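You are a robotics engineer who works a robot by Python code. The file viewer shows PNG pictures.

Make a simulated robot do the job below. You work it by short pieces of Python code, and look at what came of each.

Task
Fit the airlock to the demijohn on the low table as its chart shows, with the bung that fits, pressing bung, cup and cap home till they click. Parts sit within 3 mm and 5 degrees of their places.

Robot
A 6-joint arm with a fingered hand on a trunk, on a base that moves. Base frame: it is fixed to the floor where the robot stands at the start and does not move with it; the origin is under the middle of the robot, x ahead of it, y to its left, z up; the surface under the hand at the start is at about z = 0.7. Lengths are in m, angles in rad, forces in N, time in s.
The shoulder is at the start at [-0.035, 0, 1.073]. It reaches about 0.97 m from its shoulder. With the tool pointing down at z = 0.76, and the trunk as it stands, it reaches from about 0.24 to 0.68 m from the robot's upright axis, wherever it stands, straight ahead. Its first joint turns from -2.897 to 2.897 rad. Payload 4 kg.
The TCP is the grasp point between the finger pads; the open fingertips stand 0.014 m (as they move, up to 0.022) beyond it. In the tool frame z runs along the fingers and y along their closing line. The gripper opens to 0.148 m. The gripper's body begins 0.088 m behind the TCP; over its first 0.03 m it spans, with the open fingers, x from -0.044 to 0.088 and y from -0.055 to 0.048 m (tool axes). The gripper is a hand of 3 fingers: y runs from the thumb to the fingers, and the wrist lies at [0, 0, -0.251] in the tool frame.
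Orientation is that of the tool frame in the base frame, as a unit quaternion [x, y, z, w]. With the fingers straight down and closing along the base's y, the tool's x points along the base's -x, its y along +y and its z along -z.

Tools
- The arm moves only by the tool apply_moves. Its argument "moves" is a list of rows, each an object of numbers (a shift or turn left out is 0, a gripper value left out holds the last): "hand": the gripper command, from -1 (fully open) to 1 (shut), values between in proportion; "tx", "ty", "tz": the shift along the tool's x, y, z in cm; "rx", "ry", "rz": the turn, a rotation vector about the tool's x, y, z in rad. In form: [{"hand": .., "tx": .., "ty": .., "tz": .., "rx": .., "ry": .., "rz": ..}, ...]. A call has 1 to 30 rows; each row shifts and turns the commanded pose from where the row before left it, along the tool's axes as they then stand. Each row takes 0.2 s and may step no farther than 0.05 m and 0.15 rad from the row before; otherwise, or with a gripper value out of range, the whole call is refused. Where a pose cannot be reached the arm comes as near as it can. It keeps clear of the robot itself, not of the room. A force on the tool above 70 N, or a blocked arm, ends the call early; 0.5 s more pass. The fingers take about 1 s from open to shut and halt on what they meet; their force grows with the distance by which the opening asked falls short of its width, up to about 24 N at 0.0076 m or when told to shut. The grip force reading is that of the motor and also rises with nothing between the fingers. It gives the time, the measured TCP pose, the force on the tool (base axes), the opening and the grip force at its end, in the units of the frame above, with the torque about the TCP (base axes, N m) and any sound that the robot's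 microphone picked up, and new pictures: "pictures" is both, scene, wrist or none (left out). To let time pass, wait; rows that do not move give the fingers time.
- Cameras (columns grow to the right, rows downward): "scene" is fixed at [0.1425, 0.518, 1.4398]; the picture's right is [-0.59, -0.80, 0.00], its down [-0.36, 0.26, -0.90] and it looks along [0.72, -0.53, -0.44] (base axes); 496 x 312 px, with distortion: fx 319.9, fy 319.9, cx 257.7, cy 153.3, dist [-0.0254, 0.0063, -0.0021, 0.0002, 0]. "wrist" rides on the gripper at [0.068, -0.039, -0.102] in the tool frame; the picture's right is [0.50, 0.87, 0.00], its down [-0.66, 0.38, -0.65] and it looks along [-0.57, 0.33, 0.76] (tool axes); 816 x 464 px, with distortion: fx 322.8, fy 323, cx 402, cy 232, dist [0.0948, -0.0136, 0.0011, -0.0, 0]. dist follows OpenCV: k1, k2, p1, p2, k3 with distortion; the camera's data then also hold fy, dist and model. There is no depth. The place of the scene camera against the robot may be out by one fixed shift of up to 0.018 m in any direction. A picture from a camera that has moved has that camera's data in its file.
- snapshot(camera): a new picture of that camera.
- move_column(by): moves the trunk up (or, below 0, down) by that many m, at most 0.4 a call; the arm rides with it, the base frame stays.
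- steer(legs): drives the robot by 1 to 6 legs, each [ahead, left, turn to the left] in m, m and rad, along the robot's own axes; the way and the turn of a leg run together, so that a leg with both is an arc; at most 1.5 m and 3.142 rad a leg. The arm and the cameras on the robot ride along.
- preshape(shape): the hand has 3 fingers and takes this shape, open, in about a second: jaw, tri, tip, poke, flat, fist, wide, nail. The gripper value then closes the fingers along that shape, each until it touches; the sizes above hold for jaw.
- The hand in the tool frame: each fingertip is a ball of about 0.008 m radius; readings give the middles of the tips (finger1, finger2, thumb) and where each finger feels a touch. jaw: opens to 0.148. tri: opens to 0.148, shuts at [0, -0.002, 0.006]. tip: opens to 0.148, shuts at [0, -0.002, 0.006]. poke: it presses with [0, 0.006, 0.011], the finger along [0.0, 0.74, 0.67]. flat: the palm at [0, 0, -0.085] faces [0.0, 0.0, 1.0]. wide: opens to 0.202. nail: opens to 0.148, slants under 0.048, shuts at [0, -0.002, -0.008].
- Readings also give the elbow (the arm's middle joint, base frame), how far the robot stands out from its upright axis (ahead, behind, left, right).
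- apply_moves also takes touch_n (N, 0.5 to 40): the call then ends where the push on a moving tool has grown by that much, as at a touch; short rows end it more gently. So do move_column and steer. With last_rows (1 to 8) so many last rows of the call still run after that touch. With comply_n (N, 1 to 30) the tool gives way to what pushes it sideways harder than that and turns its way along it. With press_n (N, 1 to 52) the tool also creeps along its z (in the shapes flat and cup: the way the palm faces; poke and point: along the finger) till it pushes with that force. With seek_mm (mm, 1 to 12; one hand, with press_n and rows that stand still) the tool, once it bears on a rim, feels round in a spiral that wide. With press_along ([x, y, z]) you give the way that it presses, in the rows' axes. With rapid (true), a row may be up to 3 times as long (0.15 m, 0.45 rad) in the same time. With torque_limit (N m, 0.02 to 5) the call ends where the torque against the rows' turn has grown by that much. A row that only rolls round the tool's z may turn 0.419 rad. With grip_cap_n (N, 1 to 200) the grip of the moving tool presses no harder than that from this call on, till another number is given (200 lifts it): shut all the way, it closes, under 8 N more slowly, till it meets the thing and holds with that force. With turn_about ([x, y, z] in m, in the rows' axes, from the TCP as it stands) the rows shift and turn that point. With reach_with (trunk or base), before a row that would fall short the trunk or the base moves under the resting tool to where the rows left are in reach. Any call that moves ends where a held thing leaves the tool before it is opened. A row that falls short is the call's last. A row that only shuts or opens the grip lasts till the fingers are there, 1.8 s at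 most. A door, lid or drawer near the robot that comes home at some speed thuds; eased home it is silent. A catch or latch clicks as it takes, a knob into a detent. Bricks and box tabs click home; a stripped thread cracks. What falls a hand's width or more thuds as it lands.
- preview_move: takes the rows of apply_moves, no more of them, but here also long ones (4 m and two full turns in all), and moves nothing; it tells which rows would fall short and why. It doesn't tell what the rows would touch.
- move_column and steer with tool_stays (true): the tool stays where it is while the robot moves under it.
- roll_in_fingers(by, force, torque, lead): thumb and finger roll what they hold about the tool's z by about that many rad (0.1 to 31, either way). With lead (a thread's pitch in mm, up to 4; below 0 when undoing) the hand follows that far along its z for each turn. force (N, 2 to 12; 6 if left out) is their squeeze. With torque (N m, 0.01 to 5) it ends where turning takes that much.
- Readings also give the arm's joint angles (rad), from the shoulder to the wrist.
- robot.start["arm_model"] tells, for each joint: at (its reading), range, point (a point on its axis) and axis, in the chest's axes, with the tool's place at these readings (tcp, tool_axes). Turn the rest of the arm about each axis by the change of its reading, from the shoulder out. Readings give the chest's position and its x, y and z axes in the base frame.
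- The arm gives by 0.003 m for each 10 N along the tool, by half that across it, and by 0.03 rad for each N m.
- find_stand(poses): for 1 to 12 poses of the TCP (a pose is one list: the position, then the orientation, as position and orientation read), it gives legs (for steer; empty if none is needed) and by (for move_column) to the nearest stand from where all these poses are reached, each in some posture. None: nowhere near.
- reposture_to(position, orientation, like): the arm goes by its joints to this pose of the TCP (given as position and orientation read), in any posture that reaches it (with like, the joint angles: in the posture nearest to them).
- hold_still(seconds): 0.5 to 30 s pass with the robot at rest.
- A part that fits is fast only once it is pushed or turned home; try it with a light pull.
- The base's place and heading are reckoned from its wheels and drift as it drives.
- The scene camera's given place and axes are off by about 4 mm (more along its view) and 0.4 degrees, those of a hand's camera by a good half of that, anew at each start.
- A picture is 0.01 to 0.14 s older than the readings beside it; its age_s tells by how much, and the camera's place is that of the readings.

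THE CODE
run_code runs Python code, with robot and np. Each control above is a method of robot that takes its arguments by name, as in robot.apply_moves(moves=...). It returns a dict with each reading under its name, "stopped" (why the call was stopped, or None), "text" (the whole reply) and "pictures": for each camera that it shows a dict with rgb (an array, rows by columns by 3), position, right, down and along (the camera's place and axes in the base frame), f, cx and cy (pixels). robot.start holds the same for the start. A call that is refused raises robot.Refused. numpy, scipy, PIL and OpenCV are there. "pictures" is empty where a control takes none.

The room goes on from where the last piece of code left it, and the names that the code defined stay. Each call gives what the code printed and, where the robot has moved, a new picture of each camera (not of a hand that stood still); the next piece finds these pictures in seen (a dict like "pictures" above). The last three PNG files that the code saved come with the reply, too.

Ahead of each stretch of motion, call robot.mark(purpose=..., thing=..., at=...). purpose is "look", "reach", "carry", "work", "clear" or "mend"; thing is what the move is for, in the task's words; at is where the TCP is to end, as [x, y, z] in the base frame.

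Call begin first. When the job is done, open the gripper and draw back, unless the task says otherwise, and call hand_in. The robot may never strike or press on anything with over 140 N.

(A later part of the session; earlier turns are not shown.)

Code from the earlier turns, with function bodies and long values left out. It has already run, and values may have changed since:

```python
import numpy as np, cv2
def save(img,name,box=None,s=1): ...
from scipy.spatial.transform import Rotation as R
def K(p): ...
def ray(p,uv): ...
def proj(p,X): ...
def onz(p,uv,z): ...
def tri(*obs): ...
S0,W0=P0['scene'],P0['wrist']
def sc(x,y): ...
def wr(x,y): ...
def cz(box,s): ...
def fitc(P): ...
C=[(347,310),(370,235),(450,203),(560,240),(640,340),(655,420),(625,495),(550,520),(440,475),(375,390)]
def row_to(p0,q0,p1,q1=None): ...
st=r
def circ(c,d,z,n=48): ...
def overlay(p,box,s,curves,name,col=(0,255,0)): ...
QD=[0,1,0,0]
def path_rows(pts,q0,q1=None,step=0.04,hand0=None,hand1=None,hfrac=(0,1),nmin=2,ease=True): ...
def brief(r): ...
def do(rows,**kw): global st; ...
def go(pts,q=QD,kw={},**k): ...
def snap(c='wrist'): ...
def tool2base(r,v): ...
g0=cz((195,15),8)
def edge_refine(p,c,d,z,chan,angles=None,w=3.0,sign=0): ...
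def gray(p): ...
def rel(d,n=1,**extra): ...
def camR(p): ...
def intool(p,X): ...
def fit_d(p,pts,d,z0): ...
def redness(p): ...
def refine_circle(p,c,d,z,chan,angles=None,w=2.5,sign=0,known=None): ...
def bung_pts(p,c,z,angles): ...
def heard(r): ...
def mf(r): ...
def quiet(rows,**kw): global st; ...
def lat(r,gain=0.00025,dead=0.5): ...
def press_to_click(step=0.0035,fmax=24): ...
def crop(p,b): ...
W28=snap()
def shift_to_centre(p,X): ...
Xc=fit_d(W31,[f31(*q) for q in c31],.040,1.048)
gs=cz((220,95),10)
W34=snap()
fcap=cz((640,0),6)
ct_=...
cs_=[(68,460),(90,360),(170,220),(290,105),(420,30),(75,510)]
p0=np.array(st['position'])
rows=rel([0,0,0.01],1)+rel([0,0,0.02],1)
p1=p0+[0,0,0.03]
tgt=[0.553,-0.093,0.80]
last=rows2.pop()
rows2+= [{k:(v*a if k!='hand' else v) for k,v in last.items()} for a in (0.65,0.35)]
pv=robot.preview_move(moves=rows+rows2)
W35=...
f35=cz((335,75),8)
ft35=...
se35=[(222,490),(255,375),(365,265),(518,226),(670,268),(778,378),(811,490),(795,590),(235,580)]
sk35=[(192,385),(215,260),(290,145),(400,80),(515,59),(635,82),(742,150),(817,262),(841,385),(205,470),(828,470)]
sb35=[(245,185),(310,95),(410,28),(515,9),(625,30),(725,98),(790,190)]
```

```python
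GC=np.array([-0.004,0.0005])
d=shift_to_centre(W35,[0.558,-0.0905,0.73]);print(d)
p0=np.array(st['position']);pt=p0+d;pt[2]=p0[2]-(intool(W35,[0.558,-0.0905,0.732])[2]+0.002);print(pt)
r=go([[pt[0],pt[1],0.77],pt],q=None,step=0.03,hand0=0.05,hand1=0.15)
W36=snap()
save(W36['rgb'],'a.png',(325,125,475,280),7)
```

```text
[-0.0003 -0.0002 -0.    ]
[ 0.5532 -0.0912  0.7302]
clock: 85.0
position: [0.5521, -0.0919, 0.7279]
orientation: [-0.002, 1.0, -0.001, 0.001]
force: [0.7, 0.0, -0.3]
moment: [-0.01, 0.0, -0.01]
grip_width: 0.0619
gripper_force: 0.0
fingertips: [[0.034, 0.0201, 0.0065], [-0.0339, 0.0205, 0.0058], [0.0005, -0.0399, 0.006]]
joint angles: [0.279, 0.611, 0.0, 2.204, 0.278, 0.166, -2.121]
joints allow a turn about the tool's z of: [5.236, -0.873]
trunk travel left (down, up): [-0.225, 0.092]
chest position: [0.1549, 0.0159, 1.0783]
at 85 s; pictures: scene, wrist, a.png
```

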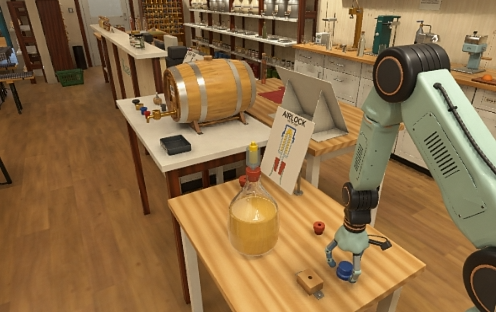

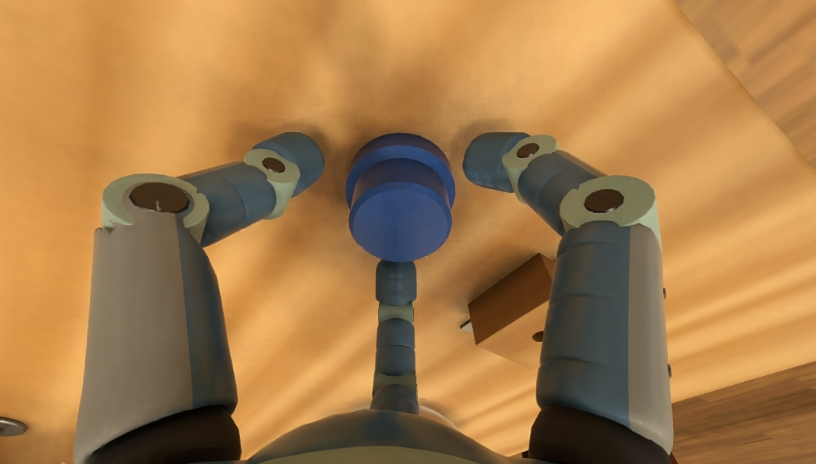

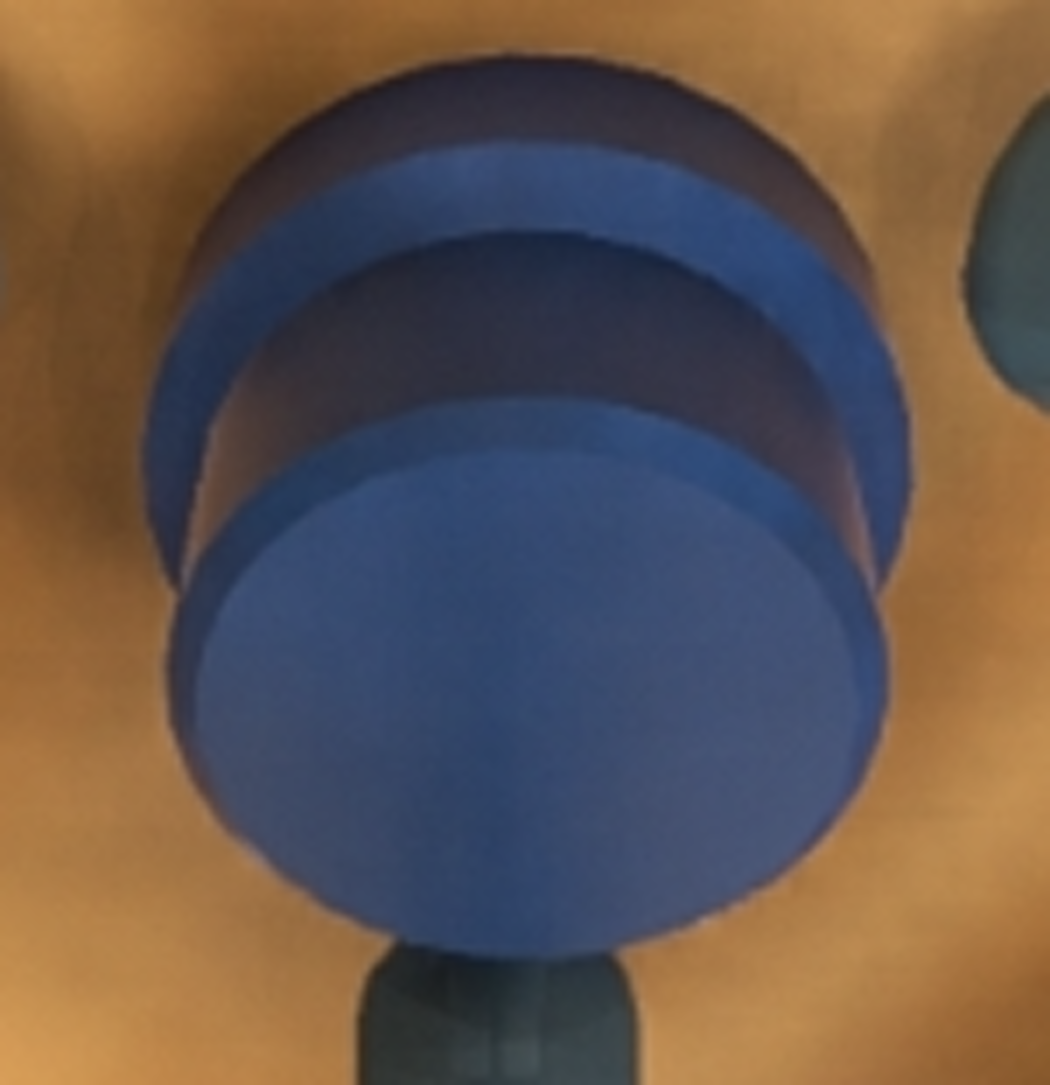

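```python
f36=cz((325,125),7)
ft36=[(192,705),(230,585),(350,487),(525,449),(700,487),(822,590),(860,710),(818,830),(700,918),(530,955),(350,915),(232,825)]
Xk=fit_d(W36,[f36(*q) for q in ft36],.0386,.732);print(Xk,intool(W36,Xk))
d=shift_to_centre(W36,Xk);print(d)
assert np.linalg.norm(d)<0.004
r=quiet(rel([d[0],d[1],0.001],1,hand=0.25)+[dict(tz=0.0)]+[dict(hand=1.0)],grip_cap_n=16)
print(r.get('touch'),r['fingertips'],r['gripper_force'])
W37=snap()
save(W37['rgb'],'a.png',(325,125,475,280),7)
```

```text
[ 0.5583 -0.0899  0.7285] [-0.0063  0.0027 -0.0008]
[0.0023 0.0022 0.    ]
86.7 [0.5545, -0.0915, 0.7275] F [0.09 0.2  0.23] M [0.01, -0.01, -0.01] 0.0376  
[[0.0169, 0.0105, 0.0052], [-0.0183, 0.0095, 0.0047], [0.0001, -0.0209, 0.005]] [[0.0225, 0.0133, 0.005], [-0.0217, 0.0121, 0.005], [-0.0003, -0.0262, 0.0063]] 15.6
at 87 s; pictures: scene, wrist, a.png
```

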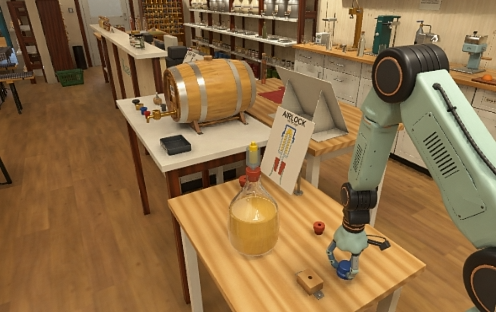

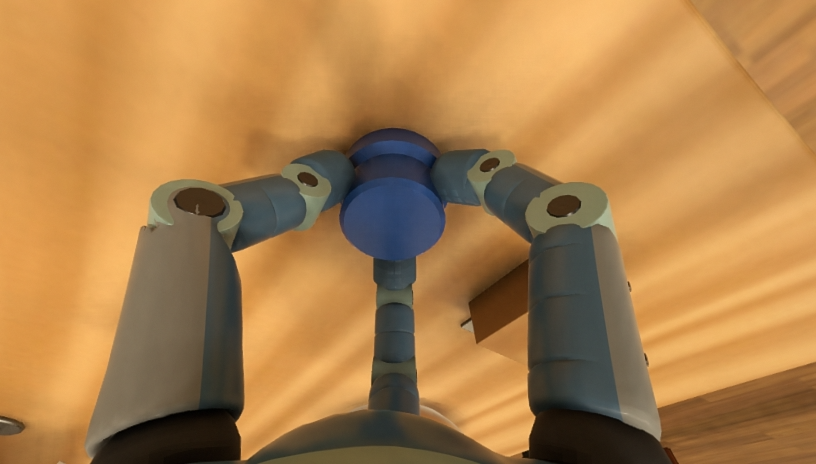

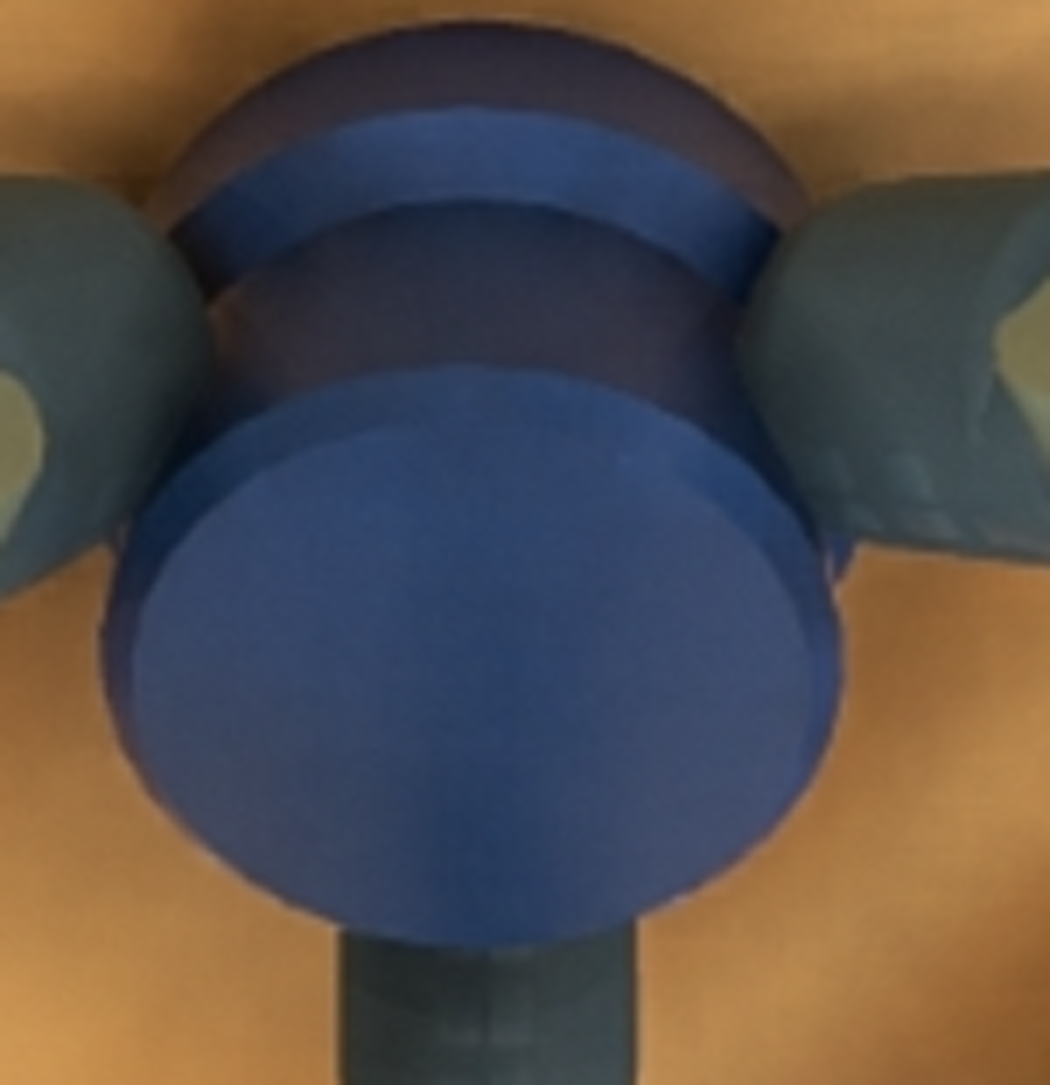

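```python
robot.mark(purpose="carry",thing="cap",at=[0.82,0.055,1.07])
p0=np.array(st['position'])
rows=path_rows([p0,[p0[0],p0[1],1.0],[0.63,-0.05,1.15],[0.77,0.03,1.16],[0.8205,0.0555,1.128]],st['orientation'],QD,step=0.042)
p=p0.copy();Rq=R.from_quat(st['orientation'])
for w in rows[-6:]: pass
pv=robot.preview_move(moves=rows);print(pv['text'])
if 'every row' in pv['text']:
    r=do(rows)
    W38=snap();S38=snap('scene')
    save(W38['rgb'],'a.png',(325,50,475,280),6)
    save(S38['rgb'],'b.png',(220,95,290,190),10)
```

```text
every row is in reach
fingertips at the last pose, as now bent (base frame): [[0.801, 0.067, 1.124], [0.845, 0.066, 1.124], [0.822, 0.028, 1.123]]
clock: 90.6
position: [0.8235, 0.0539, 1.1289]
orientation: [0.003, 1.0, 0.001, -0.002]
force: [0.2, 0.0, -0.1]
moment: [0.0, 0.02, 0.01]
grip_width: 0.0375
gripper_force: 16.4
fingertips: [[0.0212, 0.0124, 0.0048], [-0.0217, 0.0133, 0.0051], [0.0001, -0.0255, 0.0056]]
touch: [[0.0165, 0.0097, 0.0058], [-0.0182, 0.0103, 0.0055], [-0.0002, -0.0207, 0.0048]]
joint angles: [-0.065, 0.668, 0.0, 0.6, -0.009, 1.709, -1.499]
joints allow a turn about the tool's z of: [4.363, -1.396]
trunk travel left (down, up): [-0.225, 0.092]
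chest position: [0.1548, 0.0159, 1.0783]
at 91 s; pictures: scene, wrist, a.png, b.png
```

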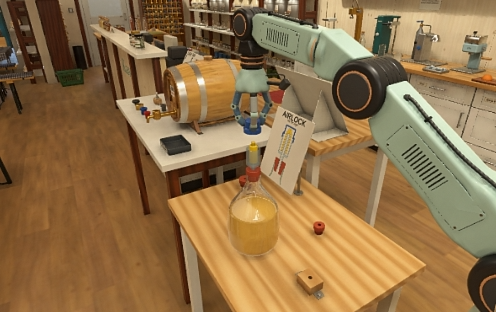

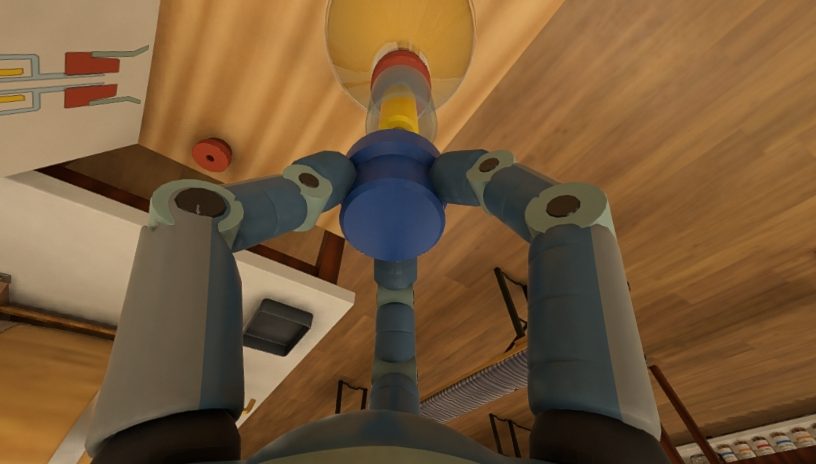

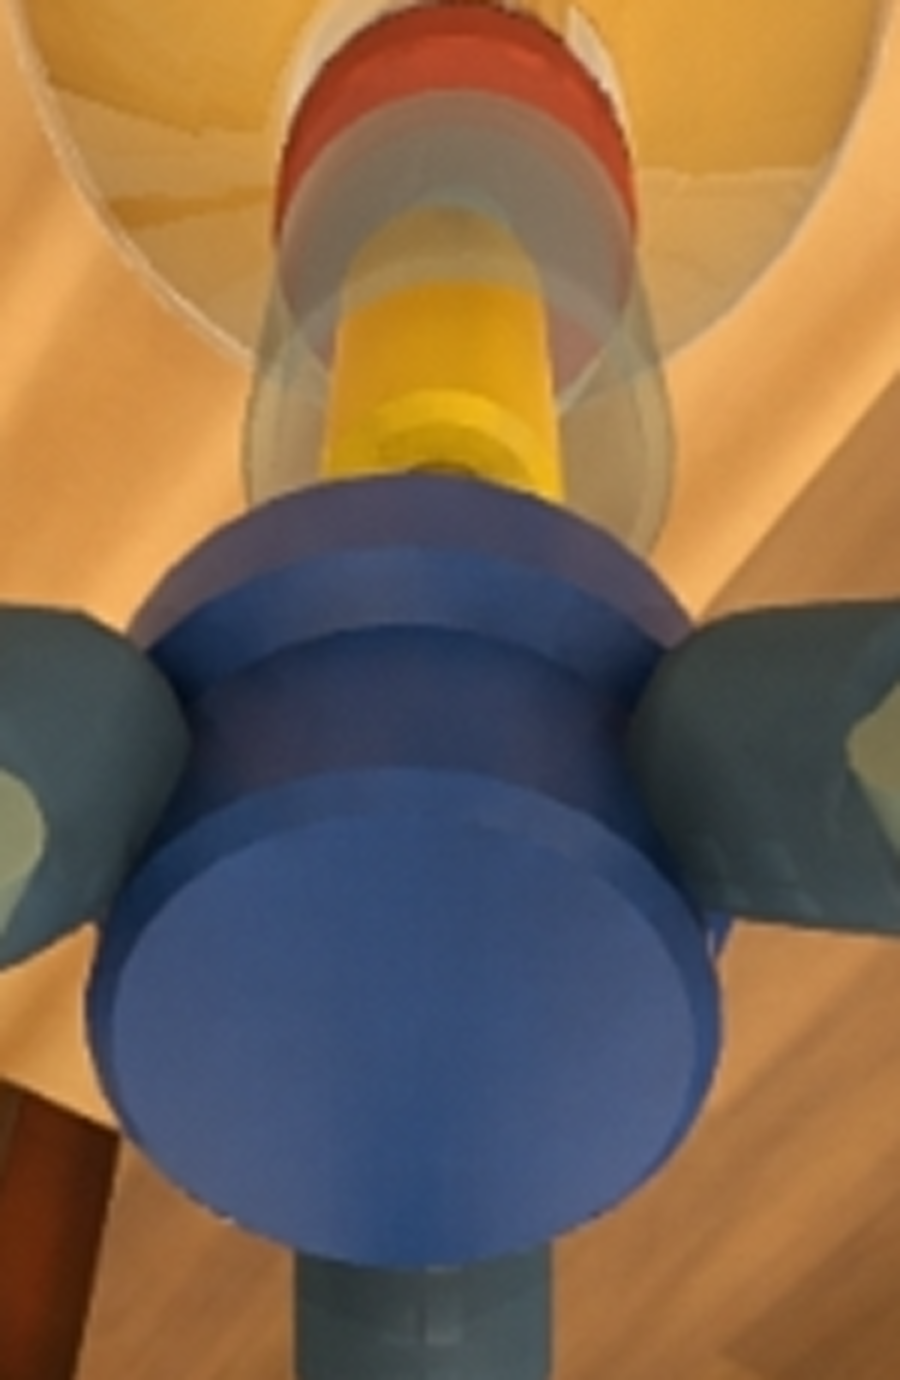

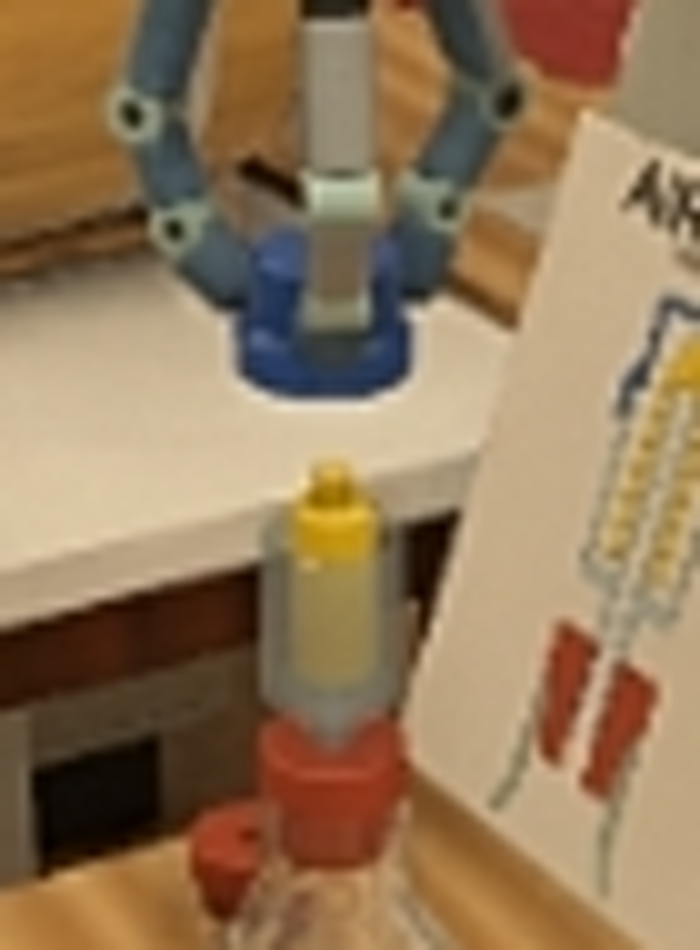

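```python
f38=cz((325,50),6)
c38=[(243,450),(262,365),(322,295),(390,262),(458,253),(530,264),(595,300),(652,365),(675,450),(668,510),(650,552),(248,505)]
for z in (1.045,1.048,1.051): print('rim',z,fitc([onz(W38,f38(*q),z) for q in c38])[:2])
print('bung',fitc([onz(W38,f38(*q),0.9655) for q in [(287,150),(318,75),(385,17),(455,0),(530,18),(592,75),(626,150)]])[:2])
print('cup bottom',fitc([onz(W38,f38(*q),0.998) for q in [(280,235),(310,165),(375,107),(455,88),(535,107),(600,168),(632,240)]])[:2])
ft38=[(112,1035),(145,935),(250,848),(405,812),(560,848),(665,935),(697,1040),(660,1145),(555,1228),(405,1260),(250,1226),(146,1142)]
se38=[(85,1010),(118,895),(235,803),(405,766),(572,803),(690,898),(723,1012),(700,1110),(105,1105)]
sk38=[(150,648),(210,600),(300,560),(408,545),(515,562),(600,598),(662,648)]
sb38=[(130,635),(185,560),(280,497),(408,472),(535,498),(630,555),(692,628)]
Xk=fit_d(W38,[f38(*q) for q in ft38],.0381,1.13);print('cap top',Xk,intool(W38,Xk))
zt=Xk[2]
print('edge',fitc([onz(W38,f38(*q),zt-.002) for q in se38])[:2])
print('skirt top',fitc([onz(W38,f38(*q),zt-.022) for q in sk38])[:2])
print('skirt bot',fitc([onz(W38,f38(*q),zt-.034) for q in sb38])[:2])
for n,q in [('cup',(333,540)),('cap',(324,350))]:
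    o,d=ray(S38,gs(*q)); t=((Xc[:2]-o[:2])@d[:2])/(d[:2]@d[:2]); print(n,o+t*d,(o+t*d-Xc)@S38['right'])
# same features on the table, for reference
sk36=[(142,455),(170,335),(270,220),(400,157),(525,140),(650,157),(785,222),(882,338),(912,455),(160,560),(895,560)]
sb36=[(190,285),(260,165),(390,78),(525,53),(660,78),(790,165),(868,280)]
Xk6=fit_d(W36,[f36(*q) for q in ft36],.0381,.732);print(Xk6,fitc([onz(W36,f36(*q),Xk6[2]-.022) for q in sk36])[:2],fitc([onz(W36,f36(*q),Xk6[2]-.034) for q in sb36])[:2])
```

```text
rim 1.045 (array([0.8246, 0.0558]), np.float64(0.04230562105053959))
rim 1.048 (array([0.8234, 0.0551]), np.float64(0.0416214331090537))
rim 1.051 (array([0.8223, 0.0545]), np.float64(0.04093724516746313))
bung (array([0.823 , 0.0549]), np.float64(0.04404110647319471))
cup bottom (array([0.823 , 0.0546]), np.float64(0.04140970436850468))
cap top [0.828  0.0535 1.1321] [-0.0047 -0.0017 -0.0036]
edge (array([0.8282, 0.0536]), np.float64(0.04246878851102543))
skirt top (array([0.827, 0.053]), np.float64(0.048532918989553975))
skirt bot (array([0.827 , 0.0531]), np.float64(0.04808045404831603))
cup [0.8118 0.0409 1.0472] 0.014813462846733889
cap [0.813  0.0425 1.1054] 0.01271592535417424
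[ 0.5573 -0.0904  0.7298] (array([ 0.5568, -0.0909]), np.float64(0.04958995351112992)) (array([ 0.5561, -0.0912]), np.float64(0.04748436704088033))
at 91 s; pictures: none, as the robot has not moved
```

```python
r=quiet(rel([-0.0044,0.0014,-0.016],1)+rel([0,0,-0.018],1)+rel([0,0,-0.009],1))
W39=snap();S39=snap('scene')
save(W39['rgb'],'a.png',(325,50,475,280),6)
save(S39['rgb'],'b.png',(230,115,280,190),14)
```

```text
91.7 [0.8196, 0.0548, 1.0842] F [0.1 0.2 0.1] M [0.02, -0.06, 0.01] 0.0375
at 92 s; pictures: scene, wrist, a.png, b.png
```

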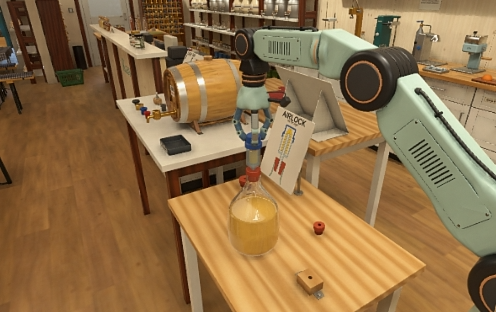

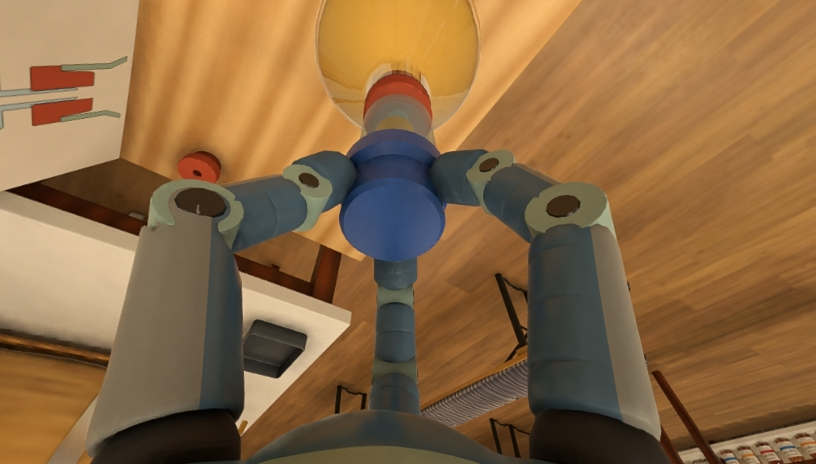

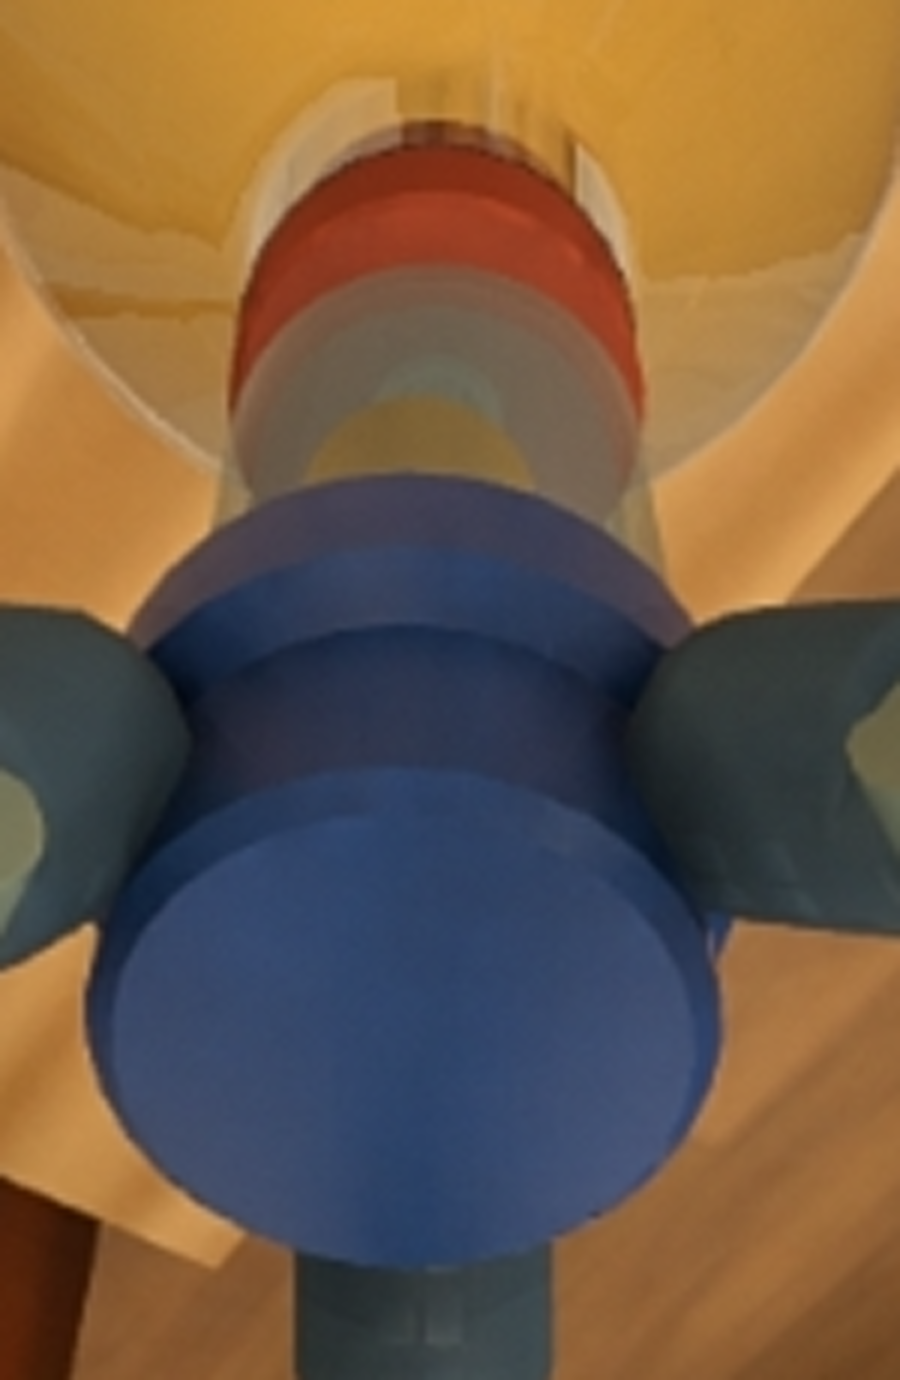

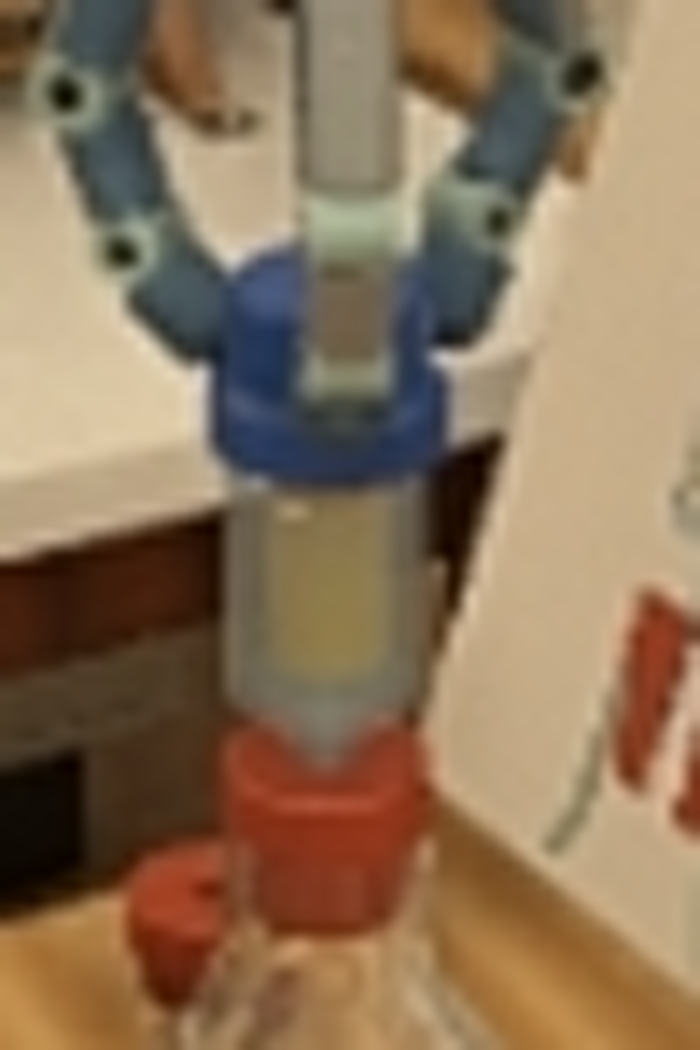

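```python
print('bung',fitc([onz(W39,f38(*q),0.9655) for q in [(243,305),(278,230),(350,167),(438,145),(525,167),(597,232),(632,305)]])[:2])
print('cup bottom',fitc([onz(W39,f38(*q),0.998) for q in [(233,420),(268,345),(345,284),(438,263),(530,284),(605,348),(642,425)]])[:2])
Xk=fit_d(W39,[f38(*q) for q in ft38],.0381,1.09);print('cap top',Xk)
zt=Xk[2]
print('skirt top',fitc([onz(W39,f38(*q),zt-.022) for q in sk38])[:2])
print('skirt bot',fitc([onz(W39,f38(*q),zt-.034) for q in sb38])[:2])
print(st['orientation'])
g2=cz((230,115),14)
for n,q in [('cup',(327,520)),('cap',(329,440))]:
    o,d=ray(S39,g2(*q)); t=((Xc[:2]-o[:2])@d[:2])/(d[:2]@d[:2]); print(n,o+t*d,(o+t*d-Xc)@S39['right'])
```

```text
bung (array([0.8248, 0.0557]), np.float64(0.04520968974039814))
cup bottom (array([0.8246, 0.0557]), np.float64(0.04256700920166798))
cap top [0.8242 0.0538 1.0909]
skirt top (array([0.8232, 0.0533]), np.float64(0.04853450614869904))
skirt bot (array([0.8232, 0.0534]), np.float64(0.048082618346759615))
[0.003, 1.0, 0.001, -0.001]
cup [0.8118 0.0408 1.0373] 0.014869017213054881
cap [0.8114 0.0404 1.0553] 0.015394912851271723
at 92 s; pictures: none, as the robot has not moved
```

```python
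r=quiet(rel([-0.0009,0.0011,-0.002],1)+rel([0,0,-0.015],10),touch_n=2.5)
r2=robot.hold_still(seconds=0.5);print(r2['force'],r2['moment'],heard(r2))
W40=snap();S40=snap('scene')
save(W40['rgb'],'a.png',(325,50,475,280),6)
save(S40['rgb'],'b.png',(230,115,280,190),14)
```

```text
94.2 [0.8174, 0.0571, 1.072] F [ 0.7  0.1 -0.8] M [-0.02, -0.02, 0.02] 0.0376  stopped in row 10: the force on the tool changed by as much as was asked; the commanded pose now lies on the row's line, as far along as the tool got
[1.1, -1.9, -0.3] [-0.01, -0.02, -0.01]
at 95 s; pictures: scene, wrist, a.png, b.png
```

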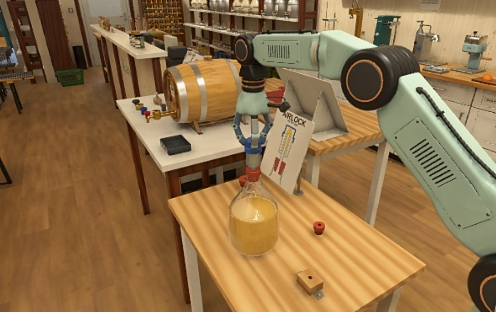

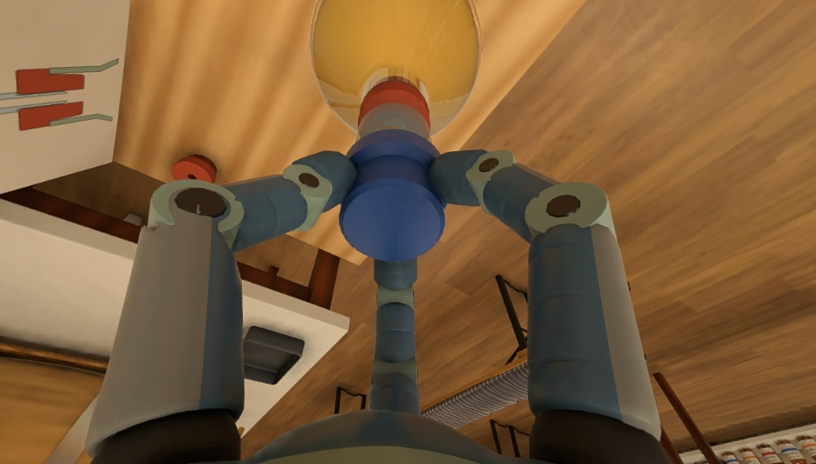

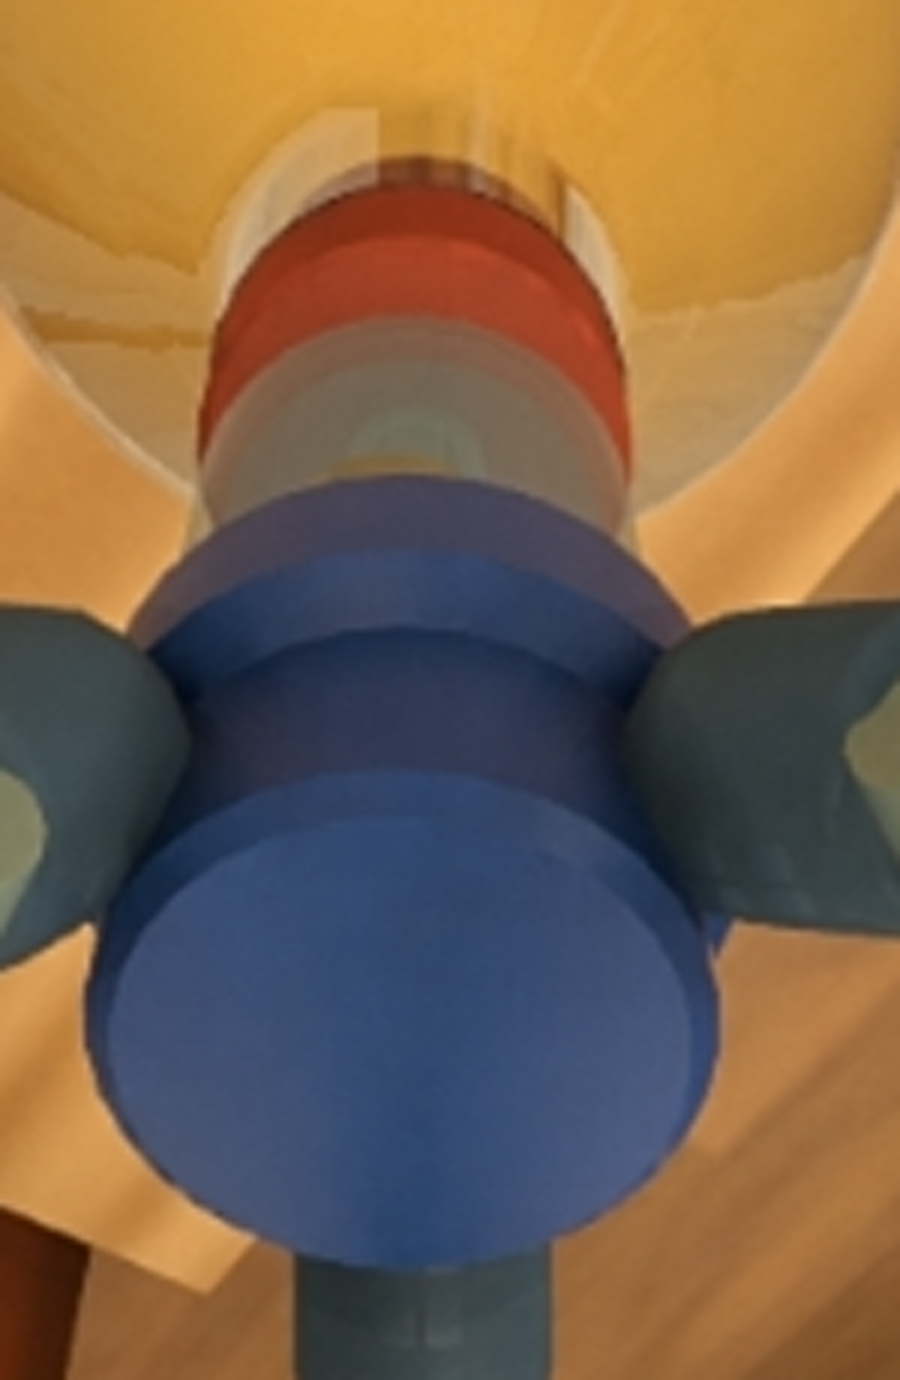

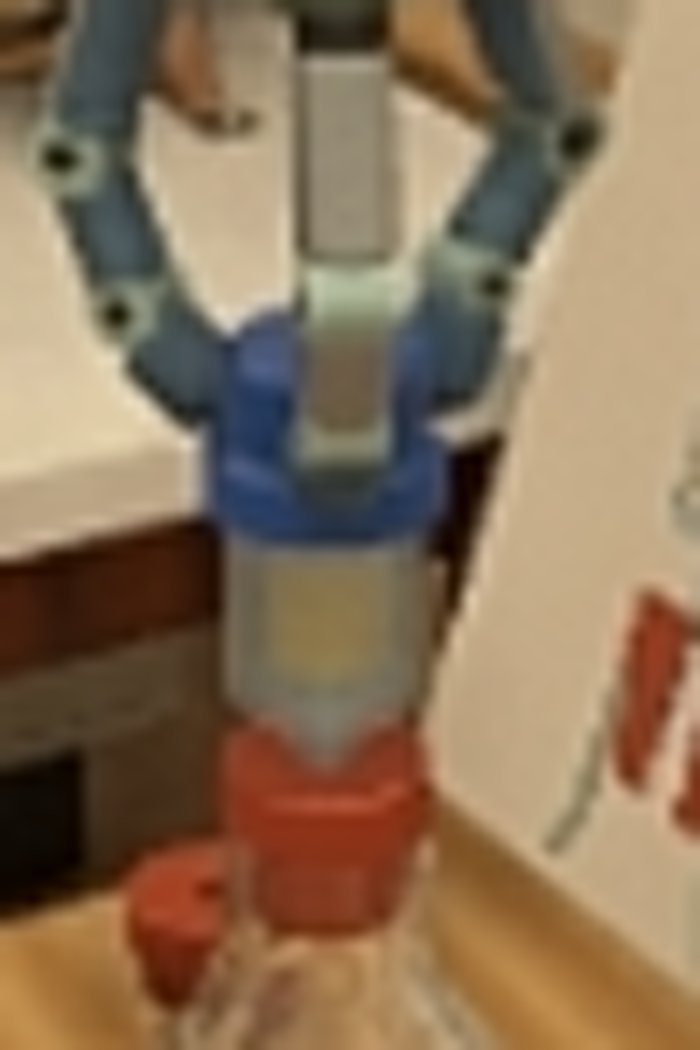

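```python
robot.mark(purpose="work",thing="cap",at=[0.818,0.056,1.069])
r=quiet(rel([0.0004,-0.0006,-0.003],1)+[dict(tz=0.0)]*4)
for i in range(6):
    if heard(r) or mf(r)[2]>19 or np.linalg.norm(mf(r)[:2])>2.2: break
    d=lat(r,gain=0.0003,dead=0.4)
    r=quiet(rel([d[0],d[1],-0.0025],1)+[dict(tz=0.0)]*4)
W41=snap();S41=snap('scene')
save(W41['rgb'],'a.png',(325,50,475,280),6)
save(S41['rgb'],'b.png',(230,115,280,190),14)
```

```text
95.8 [0.8178, 0.0556, 1.0712] F [1.36 0.54 0.65] M [0.0, -0.04, -0.01] 0.038  
96.9 [0.8177, 0.0569, 1.0705] F [ 0.   -0.55  3.89] M [0.0, -0.04, 0.0] 0.0381  
98.0 [0.8175, 0.0569, 1.0702] F [ 0.48 -0.24  7.69] M [0.04, -0.04, 0.05] 0.0384  
99.1 [0.8176, 0.0552, 1.0702] F [ 0.93  0.91 12.25] M [0.09, -0.09, 0.03] 0.0386 heard: snap
at 99 s; pictures: scene, wrist, a.png, b.png
```

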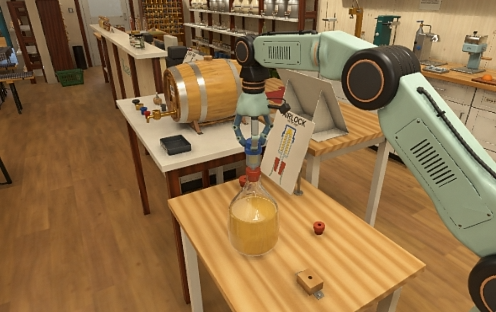

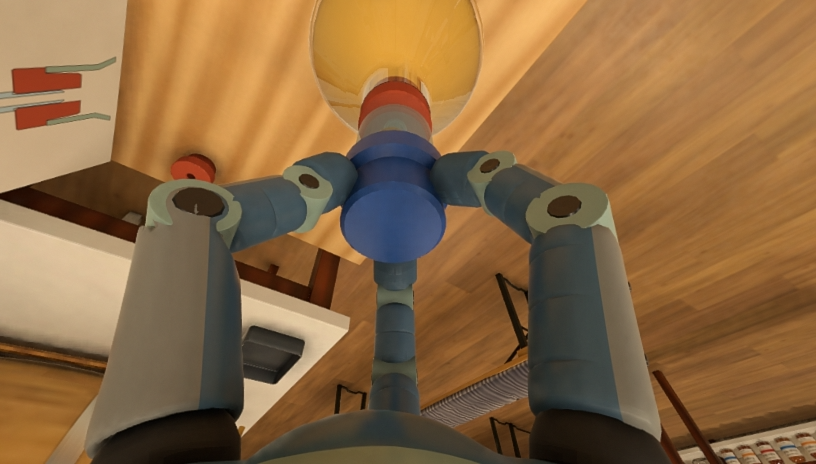

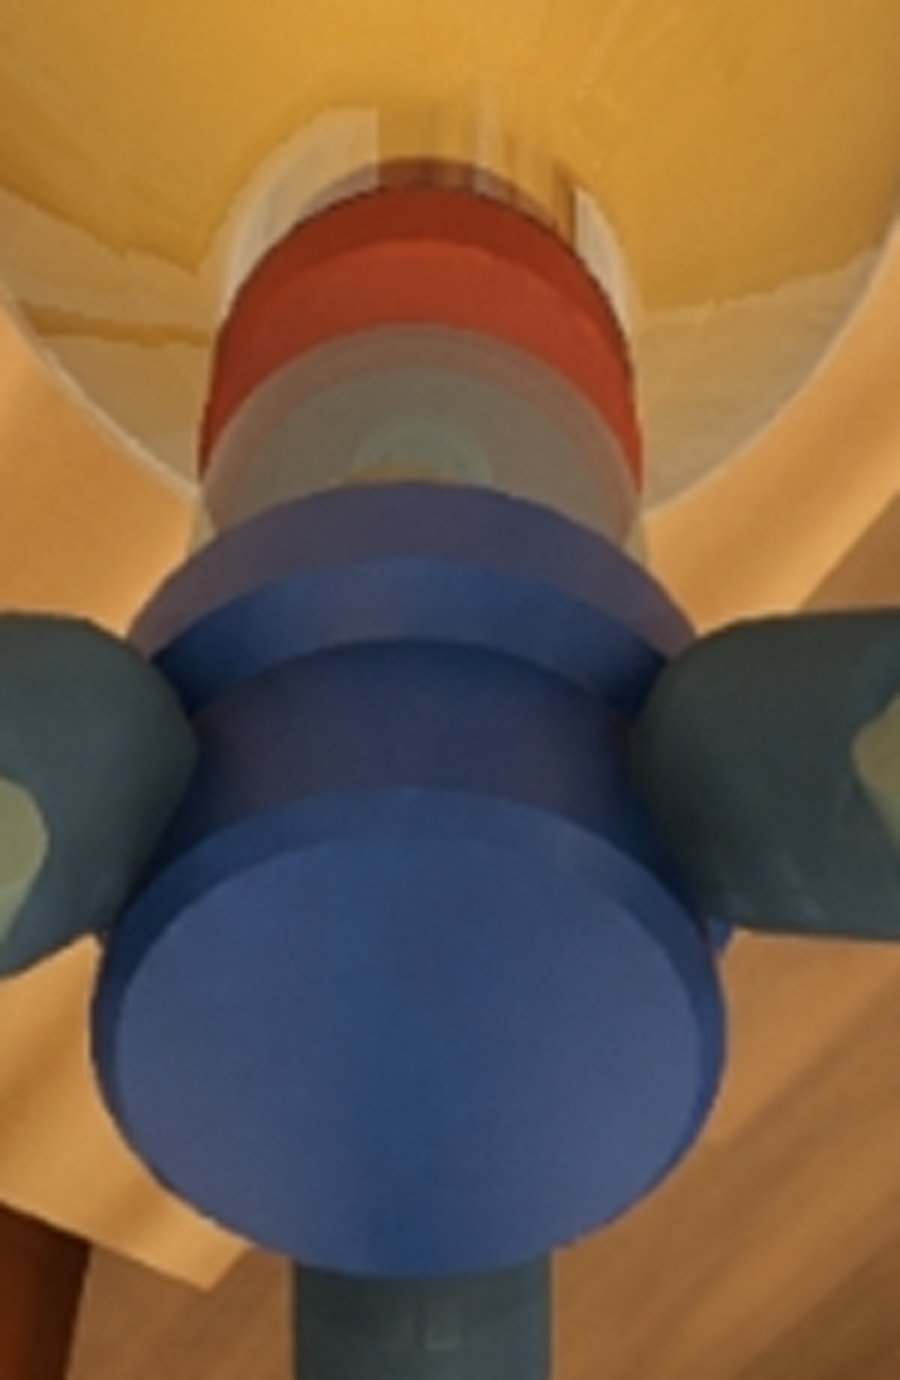

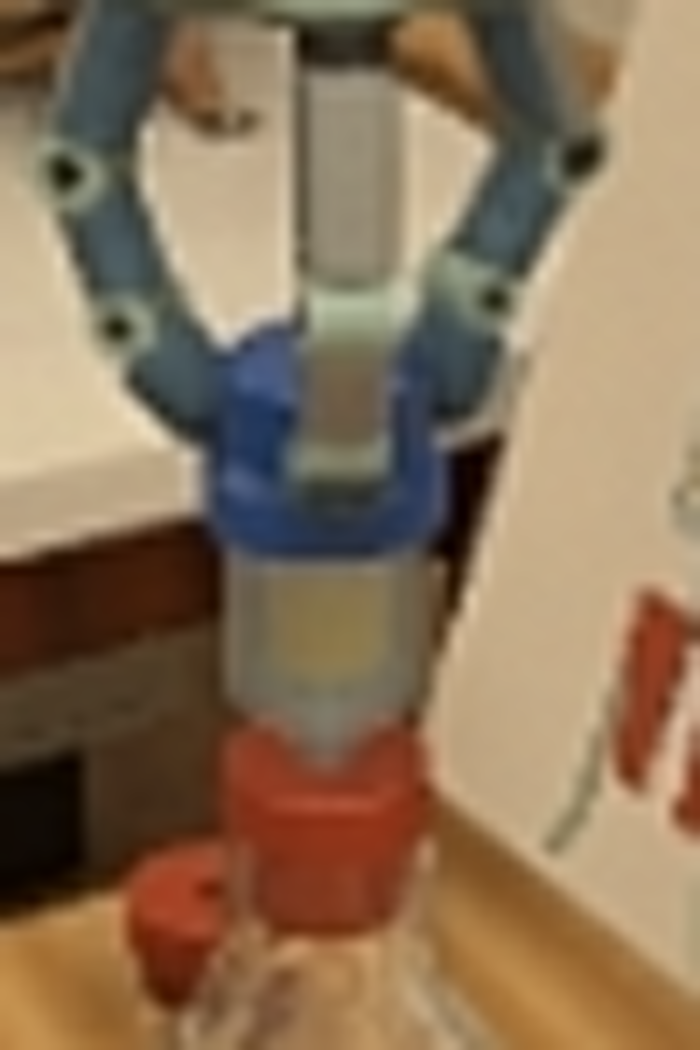

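```python
d=lat(st,gain=0.0002,dead=0.4)
r=quiet(rel([d[0],d[1],0.0055],2)+[dict(tz=0.0)]*4)
for i in range(3):
    F=mf(r)
    if heard(r) or F[2]<-1.8 or np.linalg.norm(F[:2])>2.5: break
    d=lat(r,gain=0.0003,dead=0.4)
    r=quiet(rel([d[0],d[1],min(0.003,(F[2]+2.8)*0.00055)],1)+[dict(tz=0.0)]*4)
W42=snap();S42=snap('scene')
save(np.hstack([W41['rgb'][50:280,325:475],W42['rgb'][50:280,325:475]]),'a.png',None,5)
save(np.hstack([S41['rgb'][115:190,230:280],S42['rgb'][115:190,230:280]]),'b.png',None,14)
```

```text
100.4 [0.8178, 0.0551, 1.0705] F [0.2  0.59 2.57] M [0.05, -0.03, -0.06] 0.0387  
101.5 [0.8183, 0.0559, 1.0693] F [-0.27  0.07 -1.3 ] M [-0.05, -0.04, -0.05] 0.0379  
102.6 [0.82, 0.056, 1.0713] F [-0.24 -0.09 -1.2 ] M [0.02, -0.05, 0.0] 0.0374 heard: pop
at 103 s; pictures: scene, wrist, a.png, b.png
```

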